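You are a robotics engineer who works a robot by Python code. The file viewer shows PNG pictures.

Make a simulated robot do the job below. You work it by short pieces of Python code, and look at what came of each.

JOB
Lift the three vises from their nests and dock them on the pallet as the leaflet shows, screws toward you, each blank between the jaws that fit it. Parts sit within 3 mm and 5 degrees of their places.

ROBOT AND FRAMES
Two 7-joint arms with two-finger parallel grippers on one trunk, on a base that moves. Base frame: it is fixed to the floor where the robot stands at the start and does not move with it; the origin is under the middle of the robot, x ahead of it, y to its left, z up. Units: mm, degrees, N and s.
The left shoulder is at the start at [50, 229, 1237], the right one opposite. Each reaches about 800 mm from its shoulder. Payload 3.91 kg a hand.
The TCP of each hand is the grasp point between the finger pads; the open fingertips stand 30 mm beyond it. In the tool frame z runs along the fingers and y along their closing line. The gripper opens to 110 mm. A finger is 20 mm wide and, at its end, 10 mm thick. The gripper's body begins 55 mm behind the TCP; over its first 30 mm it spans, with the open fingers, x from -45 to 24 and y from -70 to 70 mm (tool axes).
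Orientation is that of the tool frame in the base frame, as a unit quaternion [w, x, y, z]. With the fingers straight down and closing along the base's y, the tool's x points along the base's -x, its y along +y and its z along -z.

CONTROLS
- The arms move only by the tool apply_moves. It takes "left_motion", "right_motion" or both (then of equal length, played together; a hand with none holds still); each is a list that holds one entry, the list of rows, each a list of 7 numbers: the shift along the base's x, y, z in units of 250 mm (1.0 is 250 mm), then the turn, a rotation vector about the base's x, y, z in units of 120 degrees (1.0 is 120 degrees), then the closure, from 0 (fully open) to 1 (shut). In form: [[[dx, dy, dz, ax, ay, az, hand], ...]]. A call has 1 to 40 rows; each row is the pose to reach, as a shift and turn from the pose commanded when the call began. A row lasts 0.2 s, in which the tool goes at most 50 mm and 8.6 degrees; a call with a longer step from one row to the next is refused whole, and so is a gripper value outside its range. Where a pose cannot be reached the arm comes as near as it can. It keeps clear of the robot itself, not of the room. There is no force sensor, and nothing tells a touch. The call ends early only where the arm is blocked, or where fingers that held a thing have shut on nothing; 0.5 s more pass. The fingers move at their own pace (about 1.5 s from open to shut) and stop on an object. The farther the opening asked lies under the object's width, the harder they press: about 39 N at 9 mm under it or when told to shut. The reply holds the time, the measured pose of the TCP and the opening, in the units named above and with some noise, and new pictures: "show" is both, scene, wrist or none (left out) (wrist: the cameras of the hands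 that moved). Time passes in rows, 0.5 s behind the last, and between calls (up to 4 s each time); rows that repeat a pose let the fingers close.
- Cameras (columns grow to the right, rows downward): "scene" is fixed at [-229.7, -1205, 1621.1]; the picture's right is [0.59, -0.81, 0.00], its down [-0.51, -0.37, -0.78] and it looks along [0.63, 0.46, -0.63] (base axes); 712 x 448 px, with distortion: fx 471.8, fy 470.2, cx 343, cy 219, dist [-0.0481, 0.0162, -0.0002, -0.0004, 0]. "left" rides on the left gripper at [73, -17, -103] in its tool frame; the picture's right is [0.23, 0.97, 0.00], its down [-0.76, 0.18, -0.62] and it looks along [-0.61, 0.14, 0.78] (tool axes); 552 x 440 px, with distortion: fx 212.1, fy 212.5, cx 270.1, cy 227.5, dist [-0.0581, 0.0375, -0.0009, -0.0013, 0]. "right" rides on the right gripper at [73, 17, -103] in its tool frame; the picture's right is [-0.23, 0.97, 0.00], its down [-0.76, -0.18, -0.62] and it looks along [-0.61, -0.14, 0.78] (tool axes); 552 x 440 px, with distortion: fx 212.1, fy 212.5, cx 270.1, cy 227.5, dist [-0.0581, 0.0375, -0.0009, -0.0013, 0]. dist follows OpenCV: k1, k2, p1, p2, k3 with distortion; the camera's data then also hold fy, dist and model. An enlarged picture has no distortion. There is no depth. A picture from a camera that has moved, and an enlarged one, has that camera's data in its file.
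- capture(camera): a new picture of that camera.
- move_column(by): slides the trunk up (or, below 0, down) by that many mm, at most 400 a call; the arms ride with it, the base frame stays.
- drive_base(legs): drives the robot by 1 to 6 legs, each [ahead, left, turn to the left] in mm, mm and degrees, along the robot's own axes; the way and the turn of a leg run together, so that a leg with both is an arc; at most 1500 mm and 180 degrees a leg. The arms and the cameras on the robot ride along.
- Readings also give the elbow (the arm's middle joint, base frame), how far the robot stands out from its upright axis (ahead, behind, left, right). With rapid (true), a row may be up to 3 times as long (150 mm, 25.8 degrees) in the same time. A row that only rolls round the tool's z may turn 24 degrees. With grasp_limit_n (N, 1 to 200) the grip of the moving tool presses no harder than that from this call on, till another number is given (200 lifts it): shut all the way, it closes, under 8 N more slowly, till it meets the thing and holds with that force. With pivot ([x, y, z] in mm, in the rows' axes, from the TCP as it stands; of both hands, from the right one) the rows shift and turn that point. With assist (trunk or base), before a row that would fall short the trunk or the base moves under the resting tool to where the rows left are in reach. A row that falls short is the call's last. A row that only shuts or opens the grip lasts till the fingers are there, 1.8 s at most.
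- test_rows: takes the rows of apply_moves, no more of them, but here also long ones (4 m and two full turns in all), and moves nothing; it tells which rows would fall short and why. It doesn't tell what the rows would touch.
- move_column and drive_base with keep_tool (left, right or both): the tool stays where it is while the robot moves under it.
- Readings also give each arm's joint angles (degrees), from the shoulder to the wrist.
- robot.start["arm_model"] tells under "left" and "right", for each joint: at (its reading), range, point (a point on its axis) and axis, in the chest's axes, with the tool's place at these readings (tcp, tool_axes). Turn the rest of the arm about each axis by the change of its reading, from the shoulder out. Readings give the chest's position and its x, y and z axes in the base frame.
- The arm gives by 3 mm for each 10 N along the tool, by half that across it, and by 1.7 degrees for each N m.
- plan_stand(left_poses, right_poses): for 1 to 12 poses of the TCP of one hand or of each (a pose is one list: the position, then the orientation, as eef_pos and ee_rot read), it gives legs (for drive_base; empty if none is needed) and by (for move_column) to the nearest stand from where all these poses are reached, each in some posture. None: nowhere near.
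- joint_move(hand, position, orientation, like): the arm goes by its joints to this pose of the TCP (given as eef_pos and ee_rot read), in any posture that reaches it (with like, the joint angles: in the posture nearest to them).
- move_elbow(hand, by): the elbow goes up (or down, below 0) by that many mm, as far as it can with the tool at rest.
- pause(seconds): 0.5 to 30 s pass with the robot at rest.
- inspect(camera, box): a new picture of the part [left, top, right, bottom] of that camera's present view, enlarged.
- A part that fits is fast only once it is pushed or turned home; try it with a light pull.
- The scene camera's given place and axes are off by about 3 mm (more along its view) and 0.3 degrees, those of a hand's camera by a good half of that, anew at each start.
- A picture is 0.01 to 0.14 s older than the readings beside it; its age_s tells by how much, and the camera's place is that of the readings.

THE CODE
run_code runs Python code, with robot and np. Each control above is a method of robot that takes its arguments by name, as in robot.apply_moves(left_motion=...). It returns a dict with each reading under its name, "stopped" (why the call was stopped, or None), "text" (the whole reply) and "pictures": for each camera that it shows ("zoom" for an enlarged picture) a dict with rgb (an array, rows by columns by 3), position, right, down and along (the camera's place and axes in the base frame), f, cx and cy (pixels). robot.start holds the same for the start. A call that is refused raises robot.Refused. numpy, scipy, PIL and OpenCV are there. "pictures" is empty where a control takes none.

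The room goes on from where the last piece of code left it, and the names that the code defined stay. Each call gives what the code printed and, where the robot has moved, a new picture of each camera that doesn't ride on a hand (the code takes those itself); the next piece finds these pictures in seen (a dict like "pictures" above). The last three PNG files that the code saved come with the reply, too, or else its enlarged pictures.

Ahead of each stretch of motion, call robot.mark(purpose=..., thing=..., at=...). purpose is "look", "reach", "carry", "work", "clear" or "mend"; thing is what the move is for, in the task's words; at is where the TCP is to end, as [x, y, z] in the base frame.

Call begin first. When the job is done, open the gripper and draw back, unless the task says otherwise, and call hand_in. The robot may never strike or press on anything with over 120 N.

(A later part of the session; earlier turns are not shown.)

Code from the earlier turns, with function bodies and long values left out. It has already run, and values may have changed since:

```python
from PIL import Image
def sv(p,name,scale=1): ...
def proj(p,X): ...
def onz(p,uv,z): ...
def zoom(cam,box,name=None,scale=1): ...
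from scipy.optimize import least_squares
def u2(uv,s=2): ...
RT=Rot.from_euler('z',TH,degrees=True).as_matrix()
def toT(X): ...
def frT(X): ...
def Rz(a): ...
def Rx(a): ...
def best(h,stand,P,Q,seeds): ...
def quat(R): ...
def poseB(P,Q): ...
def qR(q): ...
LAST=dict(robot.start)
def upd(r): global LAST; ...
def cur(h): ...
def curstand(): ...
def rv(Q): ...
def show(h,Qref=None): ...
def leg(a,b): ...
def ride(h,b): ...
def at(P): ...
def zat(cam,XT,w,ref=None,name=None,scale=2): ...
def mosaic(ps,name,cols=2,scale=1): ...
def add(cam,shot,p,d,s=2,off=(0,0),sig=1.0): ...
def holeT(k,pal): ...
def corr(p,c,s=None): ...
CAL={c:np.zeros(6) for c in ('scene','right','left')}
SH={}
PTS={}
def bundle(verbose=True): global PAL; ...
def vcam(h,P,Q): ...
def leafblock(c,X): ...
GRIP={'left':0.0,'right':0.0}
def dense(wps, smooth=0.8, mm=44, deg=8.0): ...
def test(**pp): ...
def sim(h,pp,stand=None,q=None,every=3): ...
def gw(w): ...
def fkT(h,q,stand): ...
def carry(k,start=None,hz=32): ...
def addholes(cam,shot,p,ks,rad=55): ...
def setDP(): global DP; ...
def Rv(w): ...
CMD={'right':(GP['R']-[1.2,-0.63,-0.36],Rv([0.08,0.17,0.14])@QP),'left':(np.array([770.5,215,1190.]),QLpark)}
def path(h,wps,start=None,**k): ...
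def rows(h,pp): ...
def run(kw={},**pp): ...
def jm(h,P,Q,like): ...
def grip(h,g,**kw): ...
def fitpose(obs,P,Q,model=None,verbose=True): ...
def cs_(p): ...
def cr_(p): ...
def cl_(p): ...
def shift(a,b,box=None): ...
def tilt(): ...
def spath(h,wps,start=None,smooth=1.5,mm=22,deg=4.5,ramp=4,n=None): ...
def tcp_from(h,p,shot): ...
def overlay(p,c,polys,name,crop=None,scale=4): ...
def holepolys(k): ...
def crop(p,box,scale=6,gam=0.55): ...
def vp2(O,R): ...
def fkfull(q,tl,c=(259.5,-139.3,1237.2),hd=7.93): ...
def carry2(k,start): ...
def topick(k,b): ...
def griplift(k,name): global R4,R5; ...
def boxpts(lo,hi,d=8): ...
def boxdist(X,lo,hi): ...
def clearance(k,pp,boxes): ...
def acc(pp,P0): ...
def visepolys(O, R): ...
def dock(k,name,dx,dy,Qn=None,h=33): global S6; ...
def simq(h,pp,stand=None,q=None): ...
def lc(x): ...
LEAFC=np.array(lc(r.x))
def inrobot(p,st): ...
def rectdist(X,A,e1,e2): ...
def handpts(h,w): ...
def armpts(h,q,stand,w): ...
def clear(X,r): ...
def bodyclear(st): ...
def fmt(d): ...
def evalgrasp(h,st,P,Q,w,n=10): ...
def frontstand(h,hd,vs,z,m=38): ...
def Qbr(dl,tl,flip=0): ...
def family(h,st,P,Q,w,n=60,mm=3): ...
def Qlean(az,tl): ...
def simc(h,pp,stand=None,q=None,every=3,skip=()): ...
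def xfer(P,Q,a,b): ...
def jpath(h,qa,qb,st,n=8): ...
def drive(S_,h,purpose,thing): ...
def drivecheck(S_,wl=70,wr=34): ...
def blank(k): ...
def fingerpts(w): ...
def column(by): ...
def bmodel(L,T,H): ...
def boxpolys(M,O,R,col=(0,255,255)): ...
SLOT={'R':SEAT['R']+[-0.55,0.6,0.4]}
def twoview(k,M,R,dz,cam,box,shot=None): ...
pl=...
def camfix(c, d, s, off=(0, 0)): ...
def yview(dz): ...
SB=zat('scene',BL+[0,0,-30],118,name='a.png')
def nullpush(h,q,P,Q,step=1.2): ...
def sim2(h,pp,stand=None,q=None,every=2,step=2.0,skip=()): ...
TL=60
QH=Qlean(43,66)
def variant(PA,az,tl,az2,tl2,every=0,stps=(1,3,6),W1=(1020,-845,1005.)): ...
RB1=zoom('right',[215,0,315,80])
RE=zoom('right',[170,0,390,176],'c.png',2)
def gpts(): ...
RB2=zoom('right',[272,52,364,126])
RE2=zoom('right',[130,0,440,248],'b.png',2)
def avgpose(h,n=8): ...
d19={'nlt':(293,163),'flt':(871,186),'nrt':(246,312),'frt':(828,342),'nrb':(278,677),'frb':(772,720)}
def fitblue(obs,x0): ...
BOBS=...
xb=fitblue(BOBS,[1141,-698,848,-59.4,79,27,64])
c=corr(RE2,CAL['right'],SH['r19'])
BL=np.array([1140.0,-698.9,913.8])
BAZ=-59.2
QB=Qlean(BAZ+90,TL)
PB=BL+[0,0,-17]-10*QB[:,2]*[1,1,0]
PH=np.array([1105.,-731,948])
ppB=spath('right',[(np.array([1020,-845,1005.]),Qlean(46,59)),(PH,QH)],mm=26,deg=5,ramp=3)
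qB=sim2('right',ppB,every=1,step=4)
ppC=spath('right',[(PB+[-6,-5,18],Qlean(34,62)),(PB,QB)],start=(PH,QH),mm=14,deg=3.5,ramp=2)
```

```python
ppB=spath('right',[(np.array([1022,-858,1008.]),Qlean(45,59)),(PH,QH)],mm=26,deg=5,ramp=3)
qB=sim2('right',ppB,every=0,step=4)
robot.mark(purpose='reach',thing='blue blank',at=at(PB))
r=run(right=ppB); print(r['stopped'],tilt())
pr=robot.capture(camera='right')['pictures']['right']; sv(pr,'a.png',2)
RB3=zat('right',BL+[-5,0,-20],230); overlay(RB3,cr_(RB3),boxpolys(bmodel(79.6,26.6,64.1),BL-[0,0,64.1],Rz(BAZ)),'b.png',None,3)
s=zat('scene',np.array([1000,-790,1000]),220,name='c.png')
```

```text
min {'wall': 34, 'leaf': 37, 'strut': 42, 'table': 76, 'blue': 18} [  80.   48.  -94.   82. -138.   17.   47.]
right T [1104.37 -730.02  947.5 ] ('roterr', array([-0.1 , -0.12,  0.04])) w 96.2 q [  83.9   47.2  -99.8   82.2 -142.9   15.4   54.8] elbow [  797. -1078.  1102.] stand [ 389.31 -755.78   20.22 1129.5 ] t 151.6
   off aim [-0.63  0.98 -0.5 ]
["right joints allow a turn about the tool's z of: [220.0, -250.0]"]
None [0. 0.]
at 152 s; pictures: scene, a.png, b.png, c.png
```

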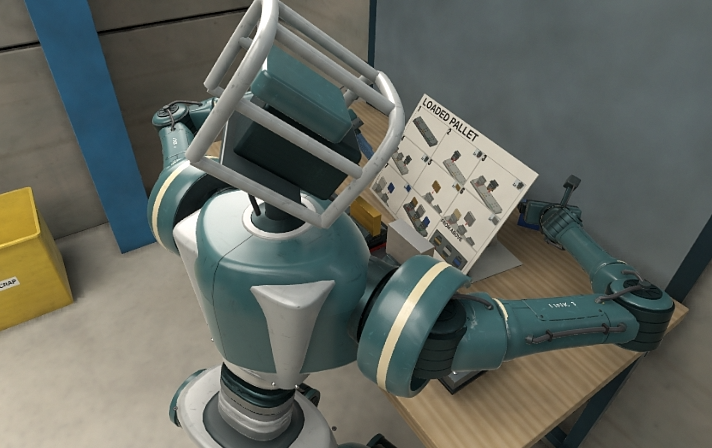

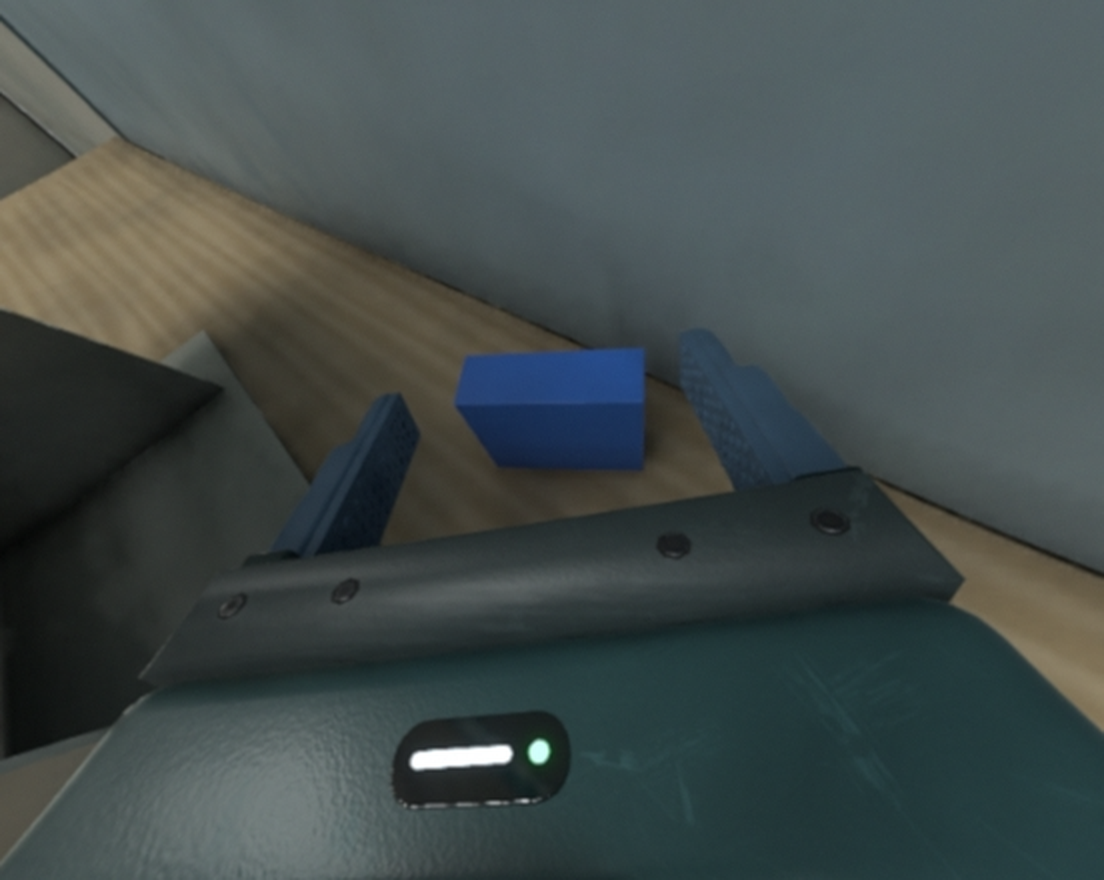

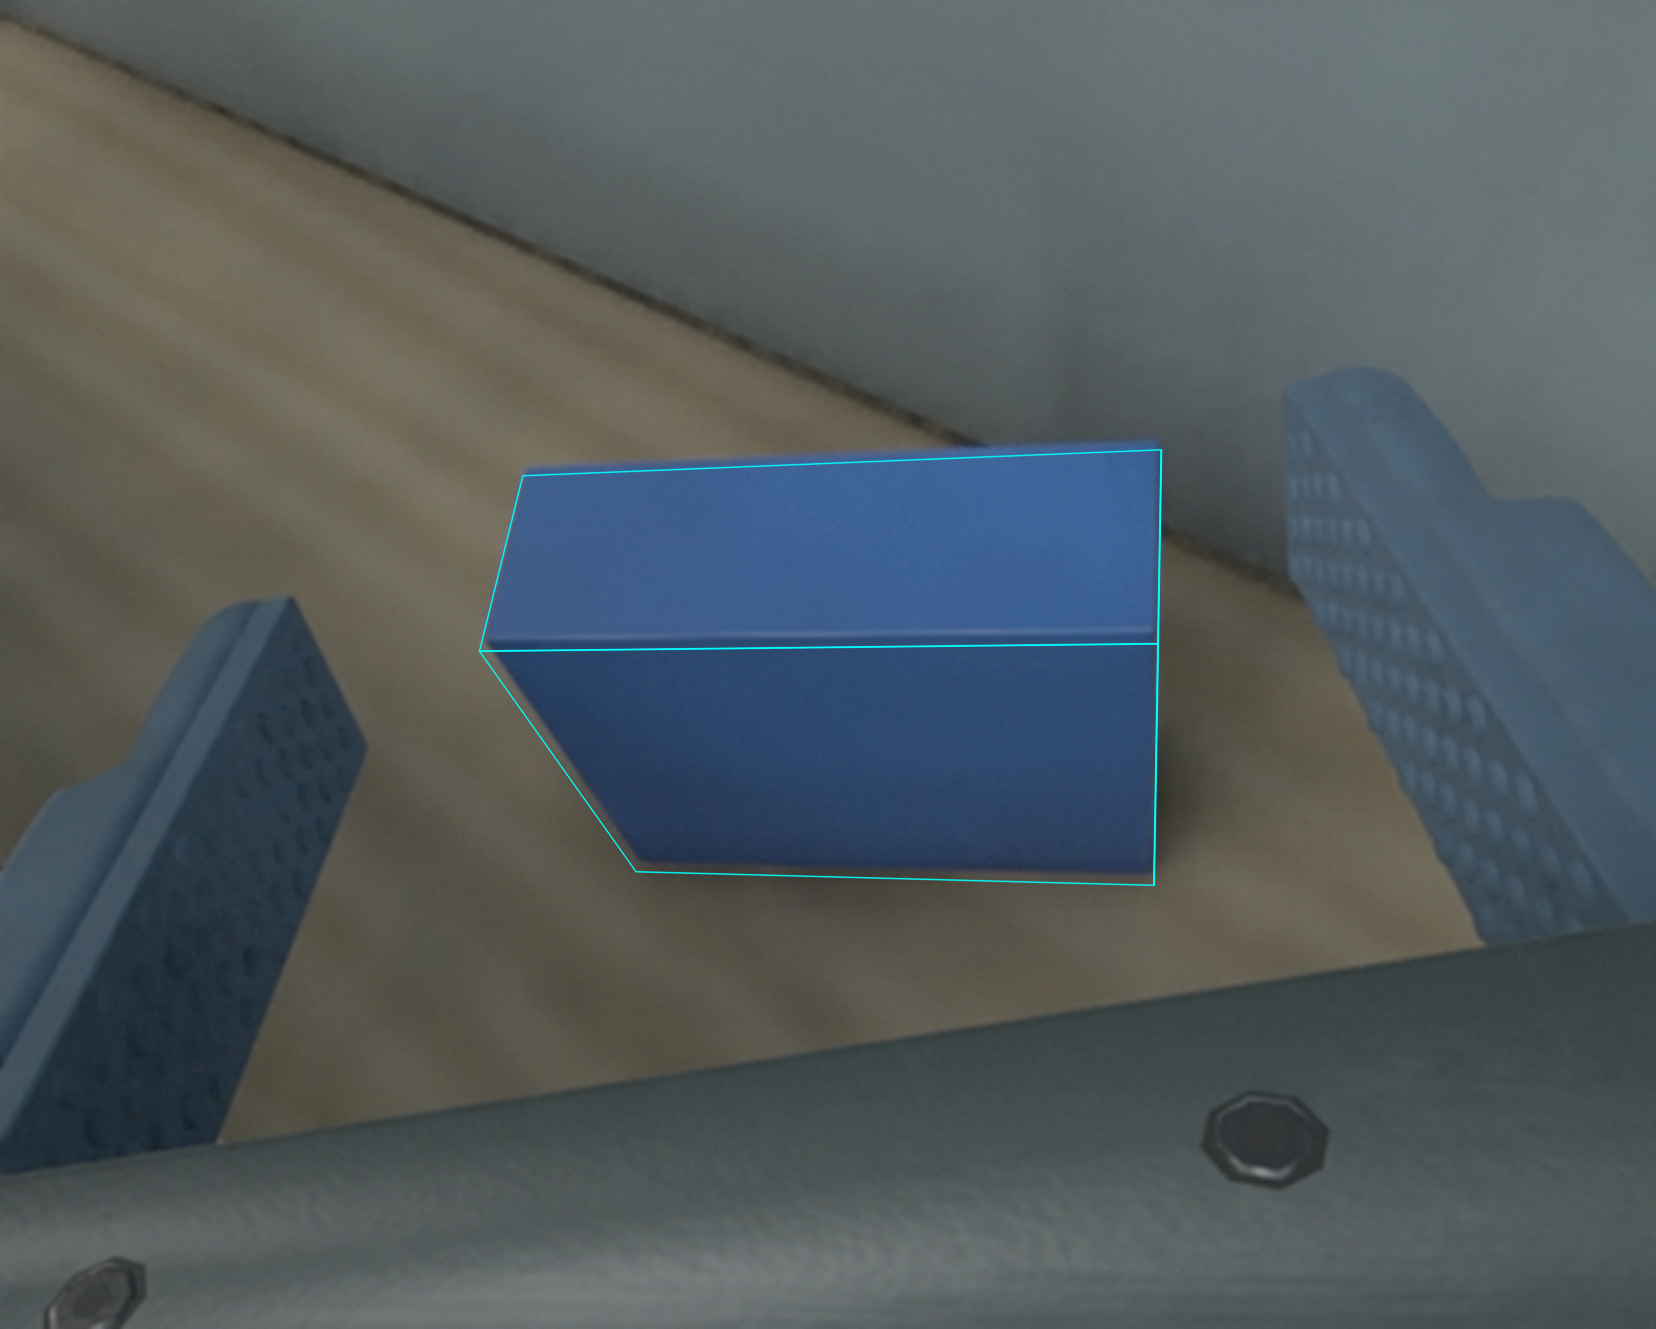

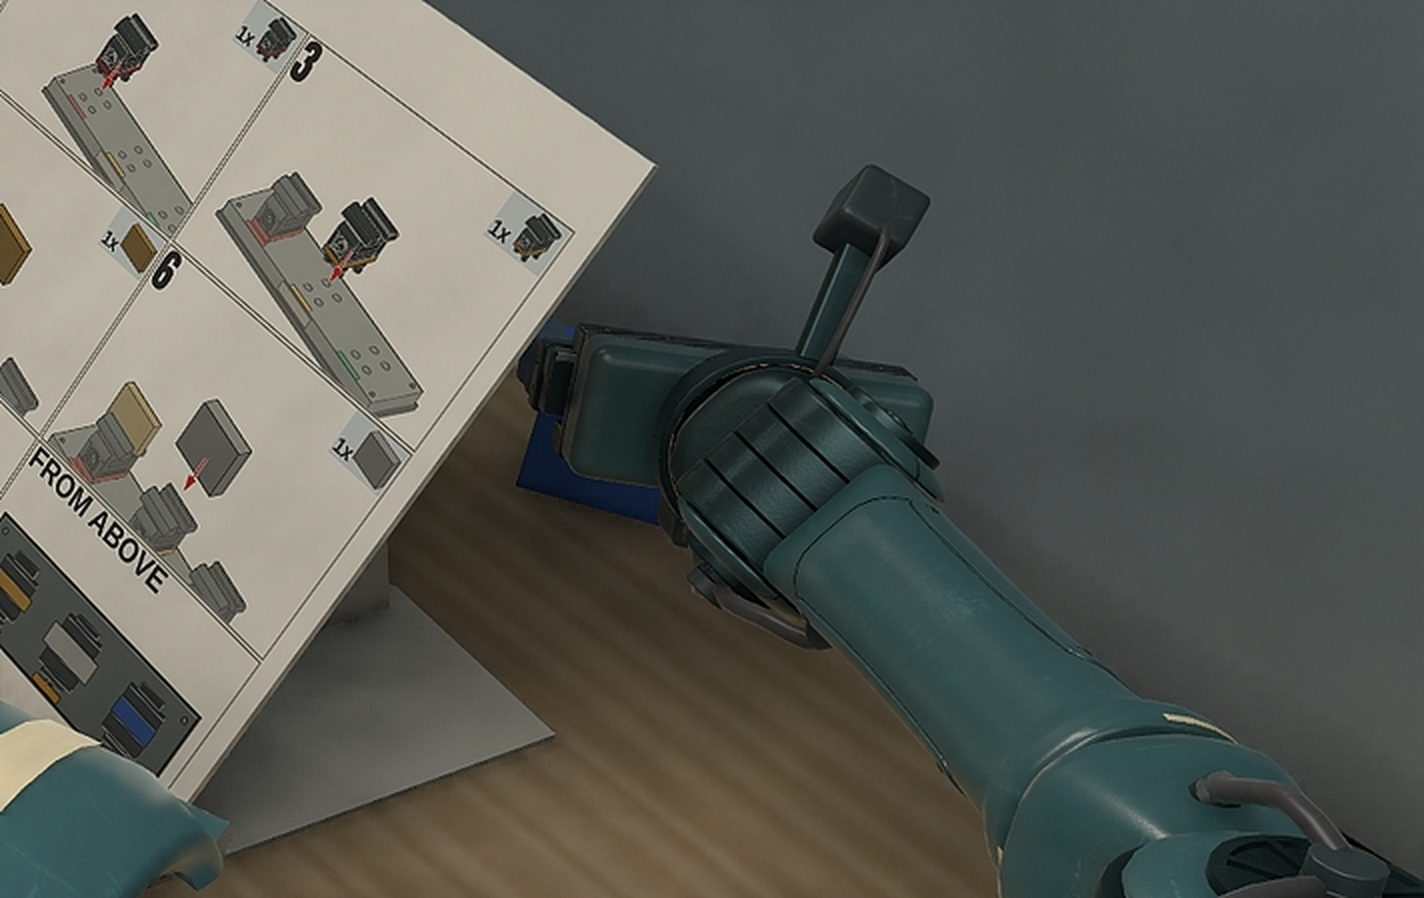

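```python
d20={'nlt':(524,467),'flt':(1158,439),'nrt':(484,639),'frt':(1154,630),'nrb':(638,861),'frb':(1152,874)}
xb=fitblue(BOBS+[(cr_(RB3),d20,3)],xb)
x=fitpose([(cr_(RB3),d20,3)],xb[:3],Rz(xb[3]),bmodel(*xb[4:7]))
print('wall',[toT(onz(cr_(RB3),u2(uv,3),849)).round(1) for uv in ((1170,537),(1280,590),(950,442))])
BL=np.r_[(xb[:2]+x[:2])/2,913.3]; BAZ=xb[3]
QB=Qlean(BAZ+90,TL); PB=BL+[0,0,-17]-10*QB[:,2]*[1,1,0]+[0.3,-0.5,0]; print(BL,PB)
ppC=spath('right',[(PB+[-6,-5,18],Qlean(34,62)),(PB,QB)],mm=13,deg=3.5,ramp=3)
sim2('right',ppC,every=1,step=3);
```

```text
[1141.41 -697.83  848.39  -59.21   79.65   26.43   64.29] 0.9123774407202376
pose [1141.72 -697.55  848.68   -0.08   -0.04    0.  ] rms 0.18025642492612853
wall [array([[1203.6, -709.3,  849. ]]), array([[1203. , -729.4,  849. ]]), array([[1203.1, -665.6,  849. ]])]
[1141.57 -697.69  913.3 ] [1134.43 -702.63  896.3 ]
0 [1106. -730.  947.] [  83.   47.  -98.   82. -142.   16.   53.] m 22 e 0.0 elb [  799. -1077.  1098.] {'wall': 33, 'leaf': 36, 'strut': 42, 'blue': 18}
1 [1109. -727.  942.] [  81.   46.  -95.   81. -142.   18.   52.] m 22 e 0.0 elb [  800. -1072.  1090.] {'wall': 30, 'leaf': 32, 'strut': 41, 'blue': 15}
2 [1114. -722.  935.] [  78.   44.  -92.   79. -143.   21.   52.] m 21 e 0.0 elb [  802. -1064.  1080.] {'wall': 26, 'leaf': 28, 'strut': 41, 'blue': 9}
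3 [1119. -717.  928.] [  76.   42.  -89.   77. -144.   23.   51.] m 20 e 0.0 elb [  803. -1054.  1071.] {'wall': 22, 'leaf': 24, 'strut': 42, 'table': 54, 'blue': 7}
4 [1124. -713.  920.] [  74.   40.  -86.   75. -145.   26.   51.] m 19 e 0.0 elb [  804. -1045.  1061.] {'wall': 19, 'leaf': 22, 'strut': 39, 'table': 46, 'blue': 7}
5 [1128. -709.  912.] [  72.   38.  -84.   73. -146.   28.   51.] m 18 e 0.0 elb [  805. -1035.  1052.] {'wall': 15, 'leaf': 22, 'strut': 33, 'table': 38, 'blue': 7}
6 [1132. -705.  904.] [  70.   36.  -81.   71. -147.   30.   50.] m 17 e 0.0 elb [  805. -1025.  1044.] {'wall': 13, 'leaf': 23, 'strut': 30, 'table': 29, 'blue': 8}
7 [1134. -703.  898.] [  69.   35.  -79.   70. -147.   31.   49.] m 17 e 0.0 elb [  805. -1019.  1037.] {'wall': 11, 'leaf': 24, 'strut': 28, 'table': 23, 'blue': 9}
8 [1134. -703.  896.] [  70.   35.  -81.   69. -147.   31.   51.] m 17 e 0.0 elb [  806. -1017.  1041.] {'wall': 11, 'leaf': 24, 'strut': 28, 'table': 22, 'blue': 9}
min {'wall': 11, 'leaf': 22, 'strut': 28, 'table': 22, 'vises': 83, 'blue': 7} [  70.   35.  -81.   69. -147.   31.   51.]
at 152 s; pictures: none, as the robot has not moved
```

```python
r=run(right=ppC); print(r['stopped'],tilt())
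UM=bmodel(79.65,26.5,64.3)
RB4=zat('right',BL+[-5,0,-20],260); overlay(RB4,cr_(RB4),boxpolys(UM,BL-[0,0,64.5],Rz(BAZ)),'b.png',None,3)
s=zat('scene',np.array([1000,-790,1000]),220,name='c.png')
```

```text
right T [1133.63 -702.72  896.2 ] ('roterr', array([-0.12, -0.09,  0.33])) w 96.2 q [  76.7   35.   -93.6   69.  -147.4   27.3   60.4] elbow [  812. -1014.  1069.] stand [ 389.31 -755.78   20.22 1129.6 ] t 153.7
   off aim [-0.8  -0.09 -0.1 ]
["right joints allow a turn about the tool's z of: [180.0, -280.0]"]
None [0. 0.]
at 154 s; pictures: scene, b.png, c.png
```

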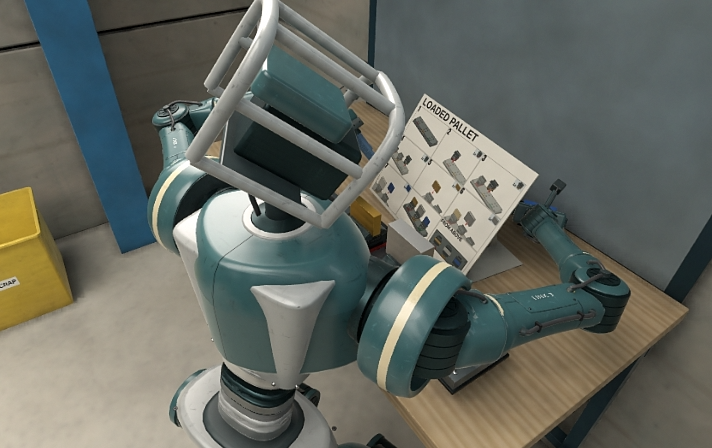

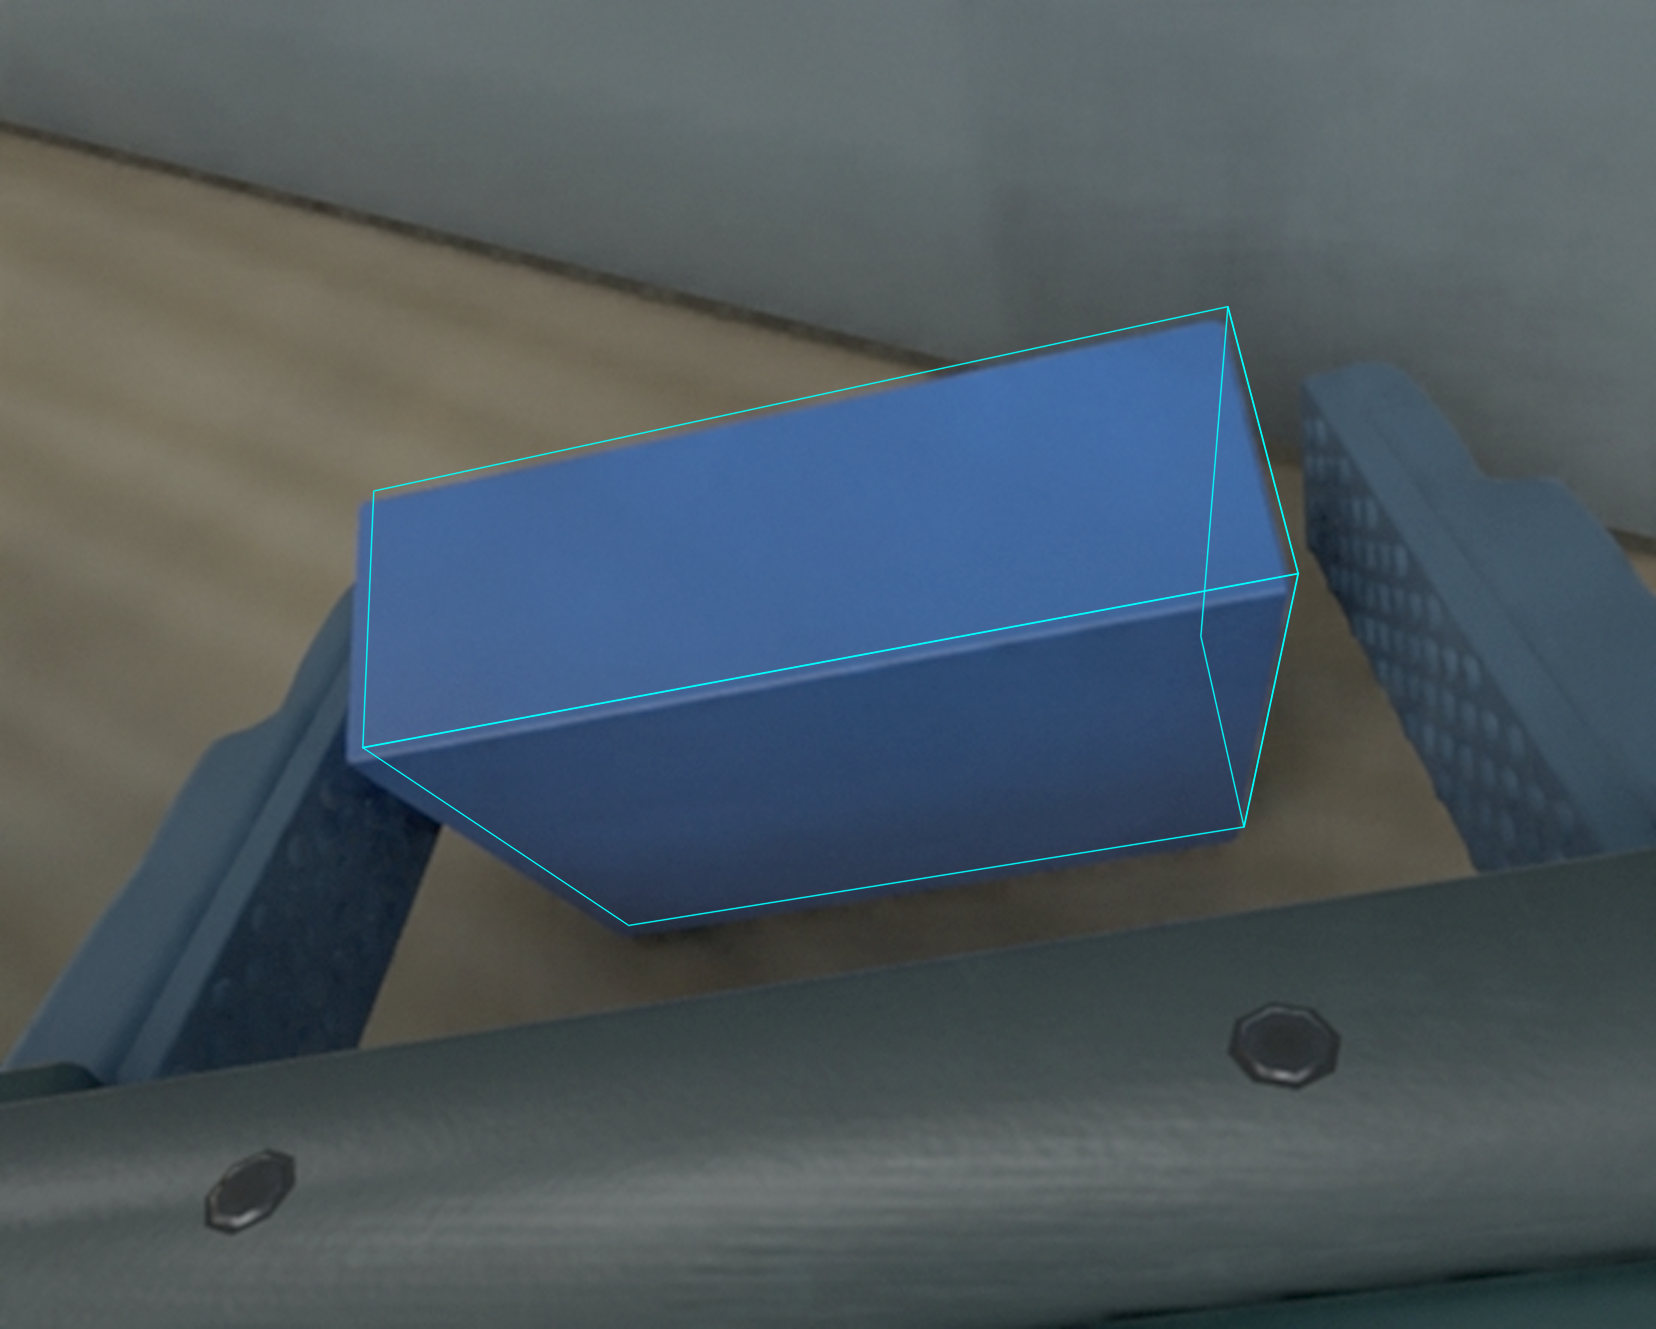

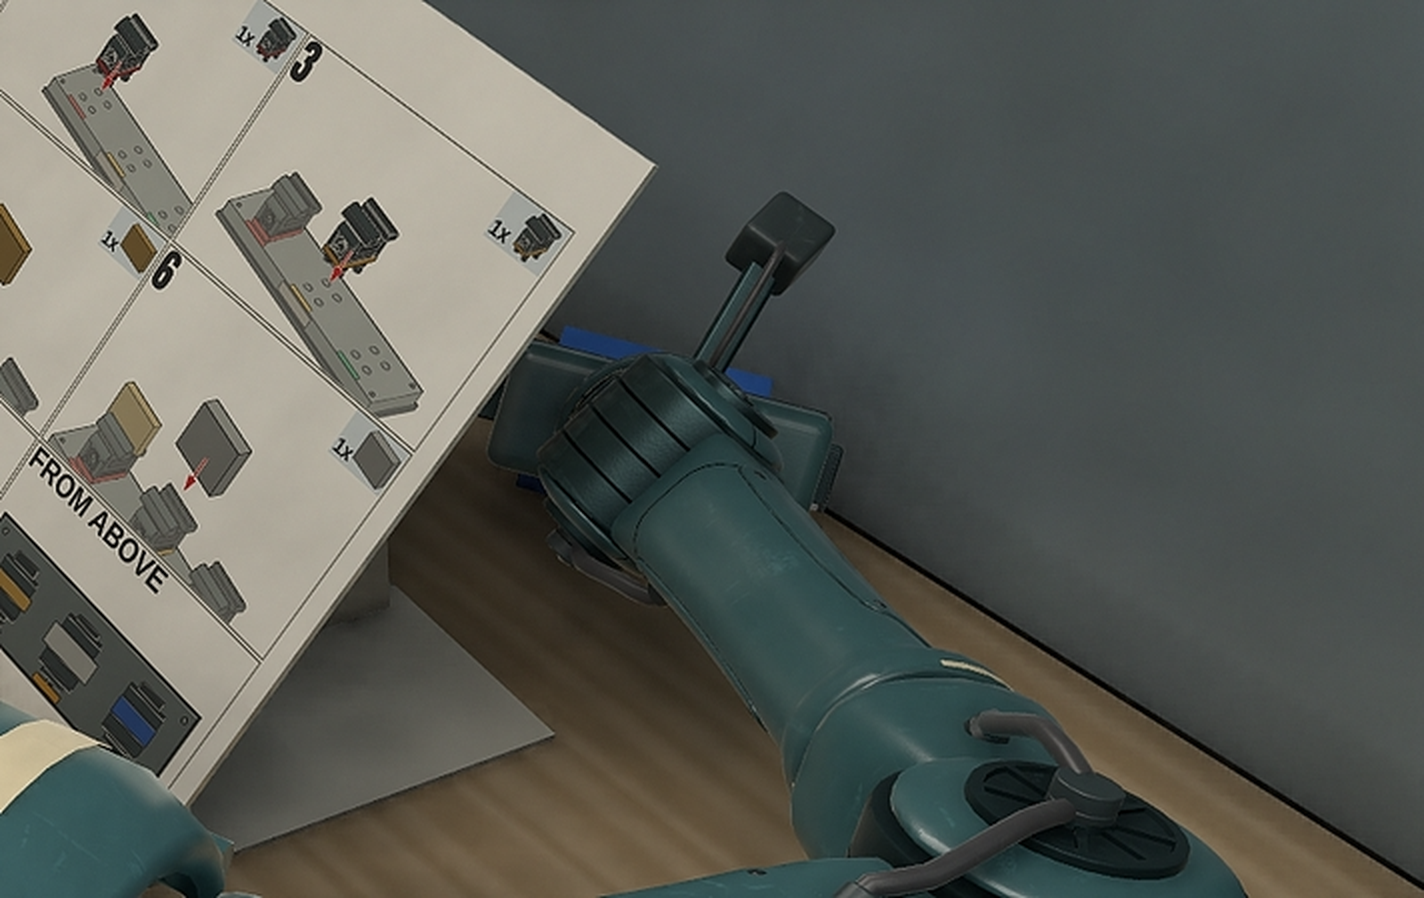

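```python
SLOT['G']=np.array([704.2,-852.8,948.0])
QG=Qlean(-0.4,TL); PG=SLOT['G']+[-8,0,47.5]
gs=GRIP['right']; GRIP['right']=gw(80)
PD=np.array([950.,-885,1050]); QD=Qlean(38,60)
ppD=spath('right',[(PB+[-2,-6,16],Qlean(33,60)),(PB+[-22,-55,42],Qlean(41,60)),(np.array([1040,-850,1000.]),Qlean(42,60)),(PD,QD)],mm=24,deg=4,ramp=4)
qD=sim2('right',ppD,every=1,step=2,skip=('blue',))
for st in [(173,-835,20.2,1129.5),(190,-760,20.2,1129.5),(190,-700,10,1129.5),(190,-650,0,1129.5),(160,-700,0,1129.5)]:
    D2=xfer(PD,QD,curstand(),st); print('==',st,D2[0].round())
    ppE=spath('right',[(PG+[0,-8,45],QG),(PG+[0,0,25],QG),(PG,QG)],start=D2,mm=20,deg=4,ramp=3)
    sim2('right',ppE,stand=st,q=qD,every=5,step=2,skip=('blue',))
GRIP['right']=gs
```

```text
0 [1134. -705.  898.] [  76.   36.  -92.   70. -147.   28.   59.] m 17 e 0.0 elb [  812. -1019.  1066.] {'wall': 16, 'leaf': 24, 'strut': 29, 'table': 23}
1 [1131. -712.  905.] [  77.   38.  -92.   72. -145.   27.   56.] m 19 e 0.0 elb [  810. -1030.  1069.] {'wall': 18, 'leaf': 24, 'strut': 35, 'table': 30}
2 [1125. -725.  916.] [  78.   41.  -93.   75. -140.   26.   51.] m 24 e 0.0 elb [  807. -1048.  1077.] {'wall': 23, 'leaf': 27, 'strut': 47, 'table': 42}
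3 [1117. -741.  929.] [  81.   45.  -95.   79. -134.   24.   46.] m 30 e 0.0 elb [  801. -1069.  1091.] {'wall': 30, 'leaf': 35, 'strut': 59, 'table': 54}
4 [1108. -759.  940.] [  83.   50.  -97.   83. -129.   22.   42.] m 35 e 0.0 elb [  794. -1089.  1102.] {'wall': 39, 'leaf': 47}
5 [1097. -775.  951.] [  86.   54.  -99.   87. -126.   21.   39.] m 38 e 0.0 elb [  784. -1108.  1112.] {'wall': 49, 'leaf': 59}
6 [1085. -792.  961.] [  88.   58. -100.   91. -123.   22.   36.] m 41 e 0.0 elb [  773. -1126.  1119.] {}
7 [1073. -808.  972.] [  89.   62. -101.   95. -121.   22.   35.] m 43 e 0.0 elb [  761. -1144.  1124.] {}
8 [1060. -823.  983.] [  91.   66. -101.   99. -120.   23.   33.] m 44 e 0.0 elb [  747. -1160.  1129.] {}
9 [1045. -837.  993.] [  93.   69. -101.  104. -118.   25.   31.] m 40 e 0.0 elb [  733. -1175.  1132.] {}
10 [1030. -849. 1004.] [  94.   73. -101.  108. -118.   27.   31.] m 36 e 0.0 elb [  717. -1189.  1134.] {}
11 [1012. -859. 1015.] [  96.   77. -100.  112. -118.   29.   32.] m 32 e 0.0 elb [  702. -1202.  1135.] {}
12 [ 994. -867. 1025.] [  97.   80.  -99.  117. -119.   32.   33.] m 27 e 0.0 elb [  687. -1213.  1135.] {}
13 [ 976. -875. 1036.] [  98.   84.  -98.  121. -119.   34.   35.] m 23 e 0.0 elb [  671. -1222.  1134.] {}
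14 [ 961. -881. 1044.] [  99.   86.  -98.  125. -119.   36.   35.] m 19 e 0.0 elb [  659. -1229.  1133.] {'leaf': 60}
15 [ 952. -884. 1049.] [ 100.   88.  -97.  127. -118.   38.   36.] m 17 e 0.0 elb [  652. -1233.  1133.] {'leaf': 59}
16 [ 950. -885. 1050.] [ 100.   88.  -97.  127. -118.   38.   36.] m 17 e 0.0 elb [  650. -1234.  1132.] {'leaf': 60}
min {'wall': 16, 'leaf': 24, 'strut': 29, 'table': 23, 'vises': 99} [ 100.   88.  -97.  127. -118.   38.   36.]
== (173, -835, 20.2, 1129.5) [ 734. -964. 1050.]
0 [ 733. -963. 1050.] [ 100.   88.  -97.  128. -120.   39.   38.] m 16 e 0.0 elb [  435. -1312.  1132.] {}
5 [ 716. -916. 1046.] [  97.   73.  -95.  135. -144.   66.   76.] m 9 e 0.0 elb [  502. -1267.  1141.] {}
10 [ 698. -863. 1027.] [ 100.   48. -102.  131. -147.   96.  103.] m 13 e 0.0 elb [  580. -1161.  1163.] {'vises': 47, 'grey': 53}
13 [ 696. -853.  995.] [  99.   43. -109.  129. -149.   96.  110.] m 15 e 0.0 elb [  589. -1138.  1162.] {'vises': 16, 'grey': 42}
min {'vises': 16, 'grey': 42} [  99.   43. -109.  129. -149.   96.  110.]
== (190, -760, 20.2, 1129.5) [ 751. -889. 1050.]
0 [ 750. -889. 1050.] [ 100.   88.  -97.  128. -120.   39.   38.] m 16 e 0.0 elb [  451. -1238.  1132.] {}
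5 [ 725. -876. 1046.] [  98.   82.  -95.  138. -143.   62.   71.] m 6 e 0.0 elb [  482. -1220.  1136.] {}
10 [ 699. -859. 1028.] [  99.   65. -101.  142. -150.   92.   97.] m 2 e 0.0 elb [  548. -1163.  1148.] {'vises': 48, 'grey': 49}
13 [ 696. -853.  995.] [  98.   61. -108.  141. -155.   94.  104.] m 3 e 0.0 elb [  563. -1146.  1146.] {'vises': 16, 'grey': 42}
min {'vises': 16, 'grey': 42} [  98.   61. -108.  141. -155.   94.  104.]
== (190, -700, 10, 1129.5) [ 719. -927. 1050.]
0 [ 718. -925. 1050.] [ 100.   88.  -97.  128. -120.   39.   38.] m 16 e 0.0 elb [  363. -1216.  1132.] {}
5 [ 706. -888. 1044.] [  97.   77.  -95.  136. -144.   63.   73.] m 8 e 0.0 elb [  420. -1194.  1139.] {}
10 [ 696. -853.  998.] [  97.   61. -106.  137. -156.   82.   96.] m 7 e 0.0 elb [  488. -1146.  1143.] {'vises': 19, 'grey': 43}
11 [ 696. -853.  996.] [  97.   61. -108.  136. -156.   82.   97.] m 8 e 0.0 elb [  490. -1144.  1146.] {'vises': 16, 'grey': 42}
min {'vises': 16, 'grey': 42} [  97.   61. -108.  136. -156.   82.   97.]
== (190, -650, 0, 1129.5) [ 672. -965. 1050.]
0 [ 672. -962. 1050.] [ 100.   88.  -97.  128. -120.   39.   38.] m 16 e 0.0 elb [  272. -1188.  1133.] {}
5 [ 689. -889. 1040.] [  93.   69.  -92.  132. -145.   63.   73.] m 12 e 0.0 elb [  371. -1161.  1136.] {}
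10 [ 696. -853.  995.] [  93.   57. -102.  130. -156.   71.   89.] m 8 e 0.0 elb [  424. -1129.  1136.] {'vises': 16, 'grey': 42}
min {'vises': 16, 'grey': 42} [  93.   57. -102.  130. -156.   71.   89.]
== (160, -700, 0, 1129.5) [  642. -1015.  1050.]
0 [  643. -1012.  1050.] [ 100.   88.  -97.  127. -120.   39.   38.] m 17 e 0.0 elb [  243. -1238.  1133.] {}
5 [ 671. -931. 1045.] [  95.   68.  -93.  129. -142.   59.   70.] m 15 e 0.0 elb [  347. -1208.  1140.] {}
10 [ 695. -857. 1010.] [  96.   46. -102.  122. -152.   74.   90.] m 12 e 0.0 elb [  438. -1139.  1149.] {'vises': 30, 'grey': 47}
12 [ 696. -853.  996.] [  96.   45. -105.  121. -154.   73.   94.] m 10 e 0.0 elb [  443. -1133.  1150.] {'vises': 16, 'grey': 42}
min {'vises': 16, 'grey': 42} [  96.   45. -105.  121. -154.   73.   94.]
at 154 s; pictures: none, as the robot has not moved
```

```python
print([toT(onz(pl,uv,0)).round() for uv in ((528,48),(550,30),(551,0),(400,0),(551,90))])
robot.mark(purpose='reach',thing='blue blank',at=at(PB))
r=grip('right',1.0); print(r['stopped'],tilt())
RB5=zoom('right',[190,120,370,264]); Image.fromarray(crop(RB5,(0,0,552,440),3,0.6)).save('a.png')
pl2=robot.capture(camera='left')['pictures']['left']; sv(pl2,'b.png',2)
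```

```text
[array([[-1578., -2829.,     0.]]), array([[-1781., -3057.,     0.]]), array([[-1766., -3357.,     0.]]), array([[ -299., -2944.,     0.]]), array([[-1785., -2436.,     0.]])]
right T [1133.68 -702.59  896.3 ] ('roterr', array([-0.12, -0.09,  0.33])) w 79.5 q [  76.7   35.   -93.6   69.  -147.4   27.3   60.4] elbow [  813. -1018.  1068.] stand [ 389.31 -755.78   20.22 1129.6 ] t 154.9
   off aim [-0.74  0.04 -0.  ]
["right joints allow a turn about the tool's z of: [180.0, -280.0]"]
None [0. 0.]
at 155 s; pictures: scene, a.png, b.png
```

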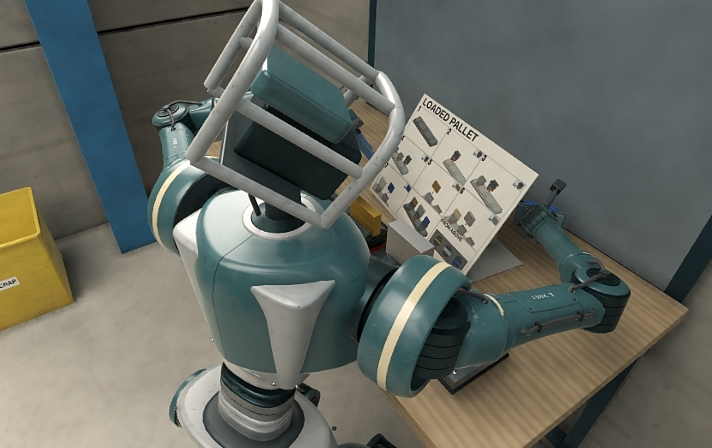

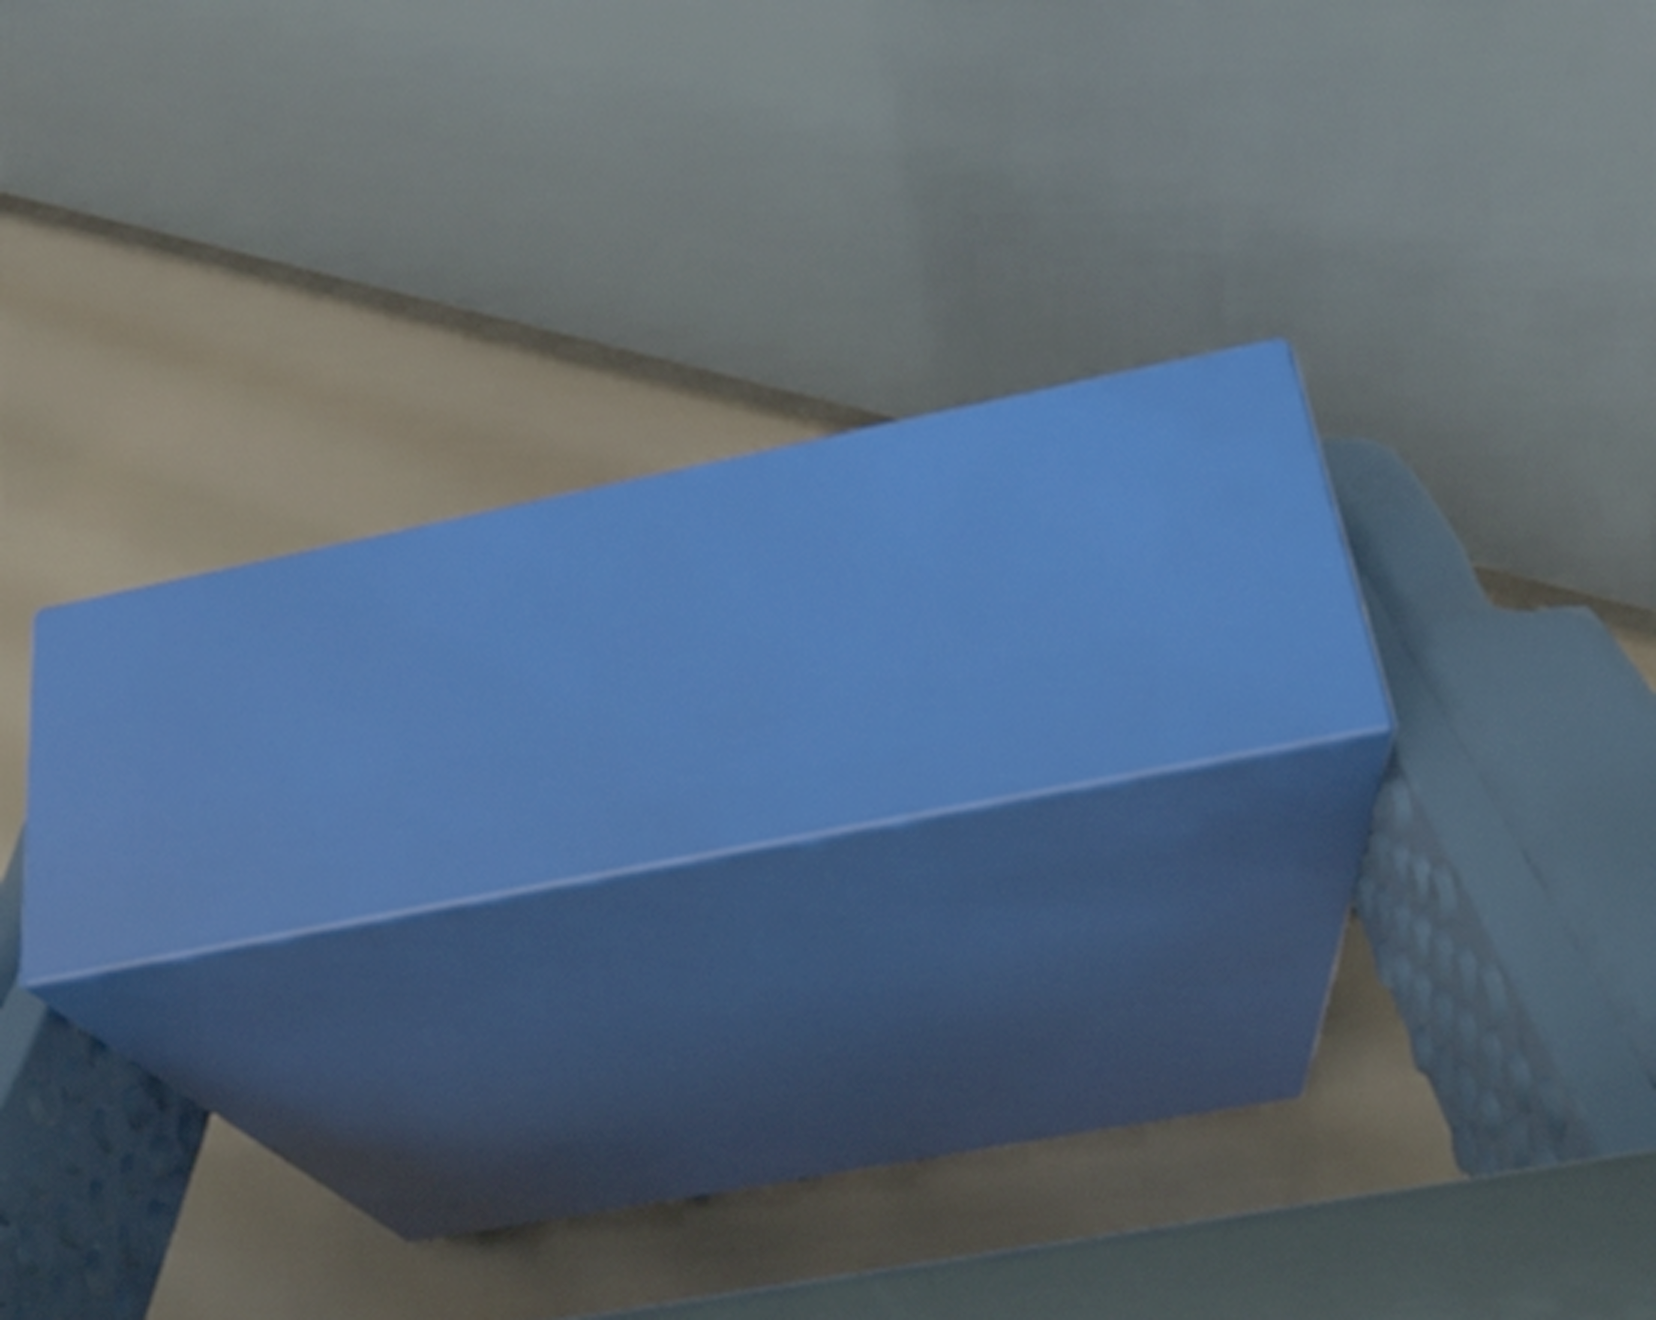

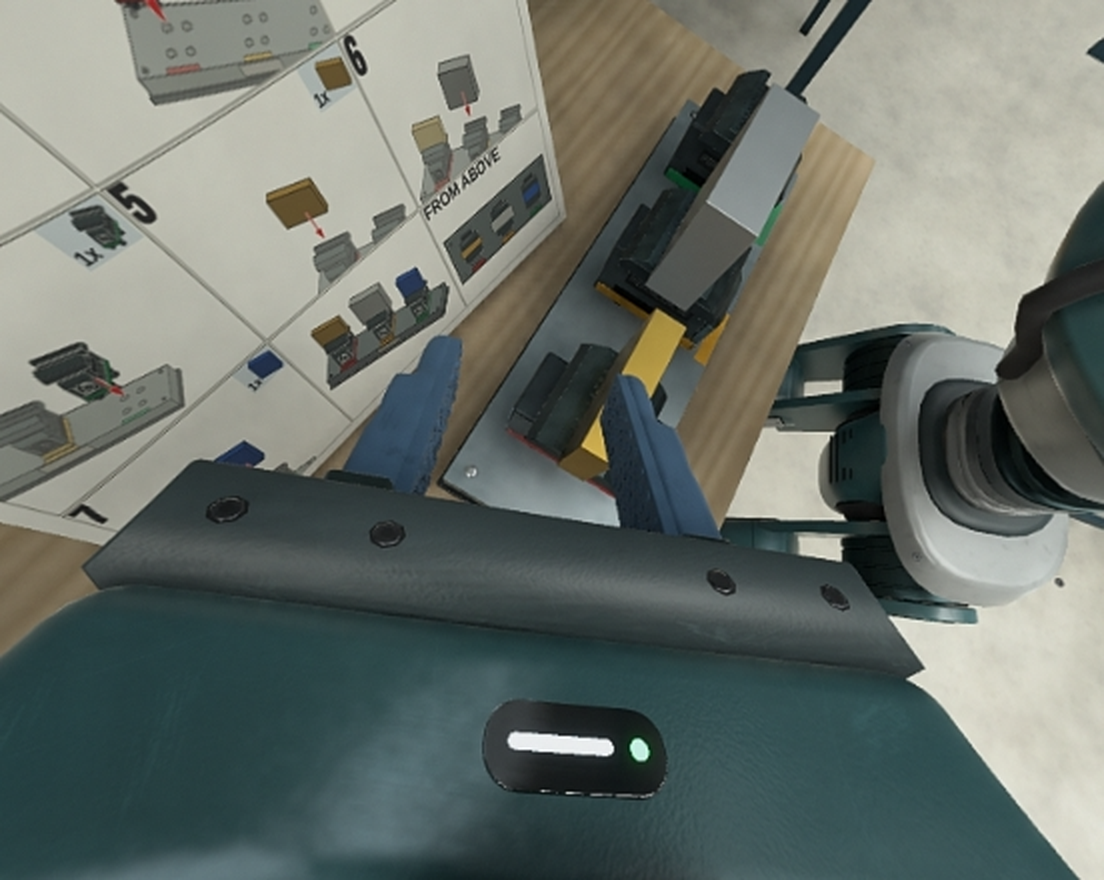

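```python
d21={'nlt':(34,608),'flt':(1292,337),'nrt':(20,984),'frt':(1397,728),'nrb':(407,1243),'frb':(1305,1096)}
x=fitpose([(cr_(RB5),d21,3)],BL-[0,0,64.3],Rz(BAZ),UM)
Pm,Qm=cur('right'); print('in hand',Rz(BAZ+90).T@(x[:3]-Pm))
ppD=spath('right',[(PB+[-0.5,-2,14],Qlean(32,60)),(PB+[-22,-55,44],Qlean(41,60)),(np.array([1040,-850,1000.]),Qlean(42,60)),(PD,QD)],smooth=0.8,mm=24,deg=4,ramp=5)
qD=sim2('right',ppD[:6],every=1,step=1,skip=('blue',)); qD=sim2('right',ppD,every=0,step=1,skip=('blue',))
robot.mark(purpose='carry',thing='blue blank',at=at(PD))
r=run(right=ppD); print(r['stopped'],tilt())
RB6=zoom('right',[190,120,370,264]); Image.fromarray(crop(RB6,(0,0,552,440),3,0.6)).save('a.png')
STG=(160.,-690.,0.,1129.5); print(drivecheck(STG,52,80))
```

```text
pose [1140.91 -699.72  849.59   -0.12    0.13    0.09] rms 0.3412455065834378
in hand [  7.67  -1.23 -46.71]
0 [1134. -704.  898.] [  76.   35.  -93.   70. -147.   28.   60.] m 17 e 0.0 elb [  813. -1018.  1067.] {'wall': 36, 'leaf': 23, 'strut': 28, 'table': 23}
1 [1133. -708.  904.] [  77.   37.  -93.   71. -145.   27.   58.] m 19 e 0.0 elb [  812. -1024.  1070.] {'wall': 38, 'leaf': 23, 'strut': 32, 'table': 29}
2 [1129. -716.  914.] [  79.   39.  -94.   73. -142.   26.   54.] m 22 e 0.0 elb [  810. -1037.  1078.] {'wall': 41, 'leaf': 23, 'strut': 41, 'table': 39}
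3 [1124. -730.  924.] [  81.   43.  -96.   76. -137.   24.   50.] m 27 e 0.0 elb [  807. -1054.  1090.] {'wall': 48, 'leaf': 29, 'strut': 53, 'table': 50}
4 [1116. -747.  934.] [  84.   46.  -99.   80. -130.   21.   45.] m 34 e 0.0 elb [  801. -1073.  1103.] {'wall': 55, 'leaf': 40, 'table': 60}
5 [1107. -763.  944.] [  87.   50. -102.   83. -126.   20.   40.] m 38 e 0.0 elb [  793. -1092.  1113.] {'leaf': 52}
min {'wall': 36, 'leaf': 23, 'strut': 28, 'table': 23, 'vises': 99} [  87.   50. -102.   83. -126.   20.   40.]
min {'wall': 36, 'leaf': 23, 'strut': 28, 'table': 23, 'vises': 99} [ 104.   88. -101.  127. -118.   38.   36.]
right T [ 949.85 -885.3  1052.1 ] ('roterr', array([-0.33, -0.46,  0.24])) w 79.5 q [ 108.2   88.2 -104.9  127.3 -118.5   38.1   35.7] elbow [  648. -1233.  1134.] stand [ 389.13 -756.17   20.22 1128.  ] t 159.0
   off aim [-0.15 -0.3   2.1 ]
["right joints allow a turn about the tool's z of: [130.0, -200.0]"]
None [ 0.17 -0.15]
[ 389. -756.   20. 1128.] 37 {'vises': 94, 'brass': 42} {'leaf': 60}
[ 356. -747.   17. 1128.] 68 {'vises': 94, 'brass': 42} {'leaf': 79, 'vises': 118}
[ 324. -737.   14. 1128.] 106 {'vises': 94, 'brass': 43} {'leaf': 109, 'vises': 100}
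[ 291. -728.   12. 1128.] 145 {'vises': 93, 'brass': 41, 'grey': 119} {'vises': 94}
[ 258. -718.    9. 1128.] 184 {'vises': 93, 'brass': 41, 'grey': 115} {'vises': 75}
[ 225. -709.    6. 1128.] 215 {'vises': 93, 'brass': 47, 'grey': 105} {'vises': 75}
[ 193. -699.    3. 1128.] 249 {'vises': 93, 'brass': 63, 'grey': 101} {'vises': 82}
[ 160. -690.    0. 1130.] 286 {'vises': 99, 'brass': 86, 'grey': 105} {'vises': 92}
36.87118053368469
at 159 s; pictures: scene, a.png
```

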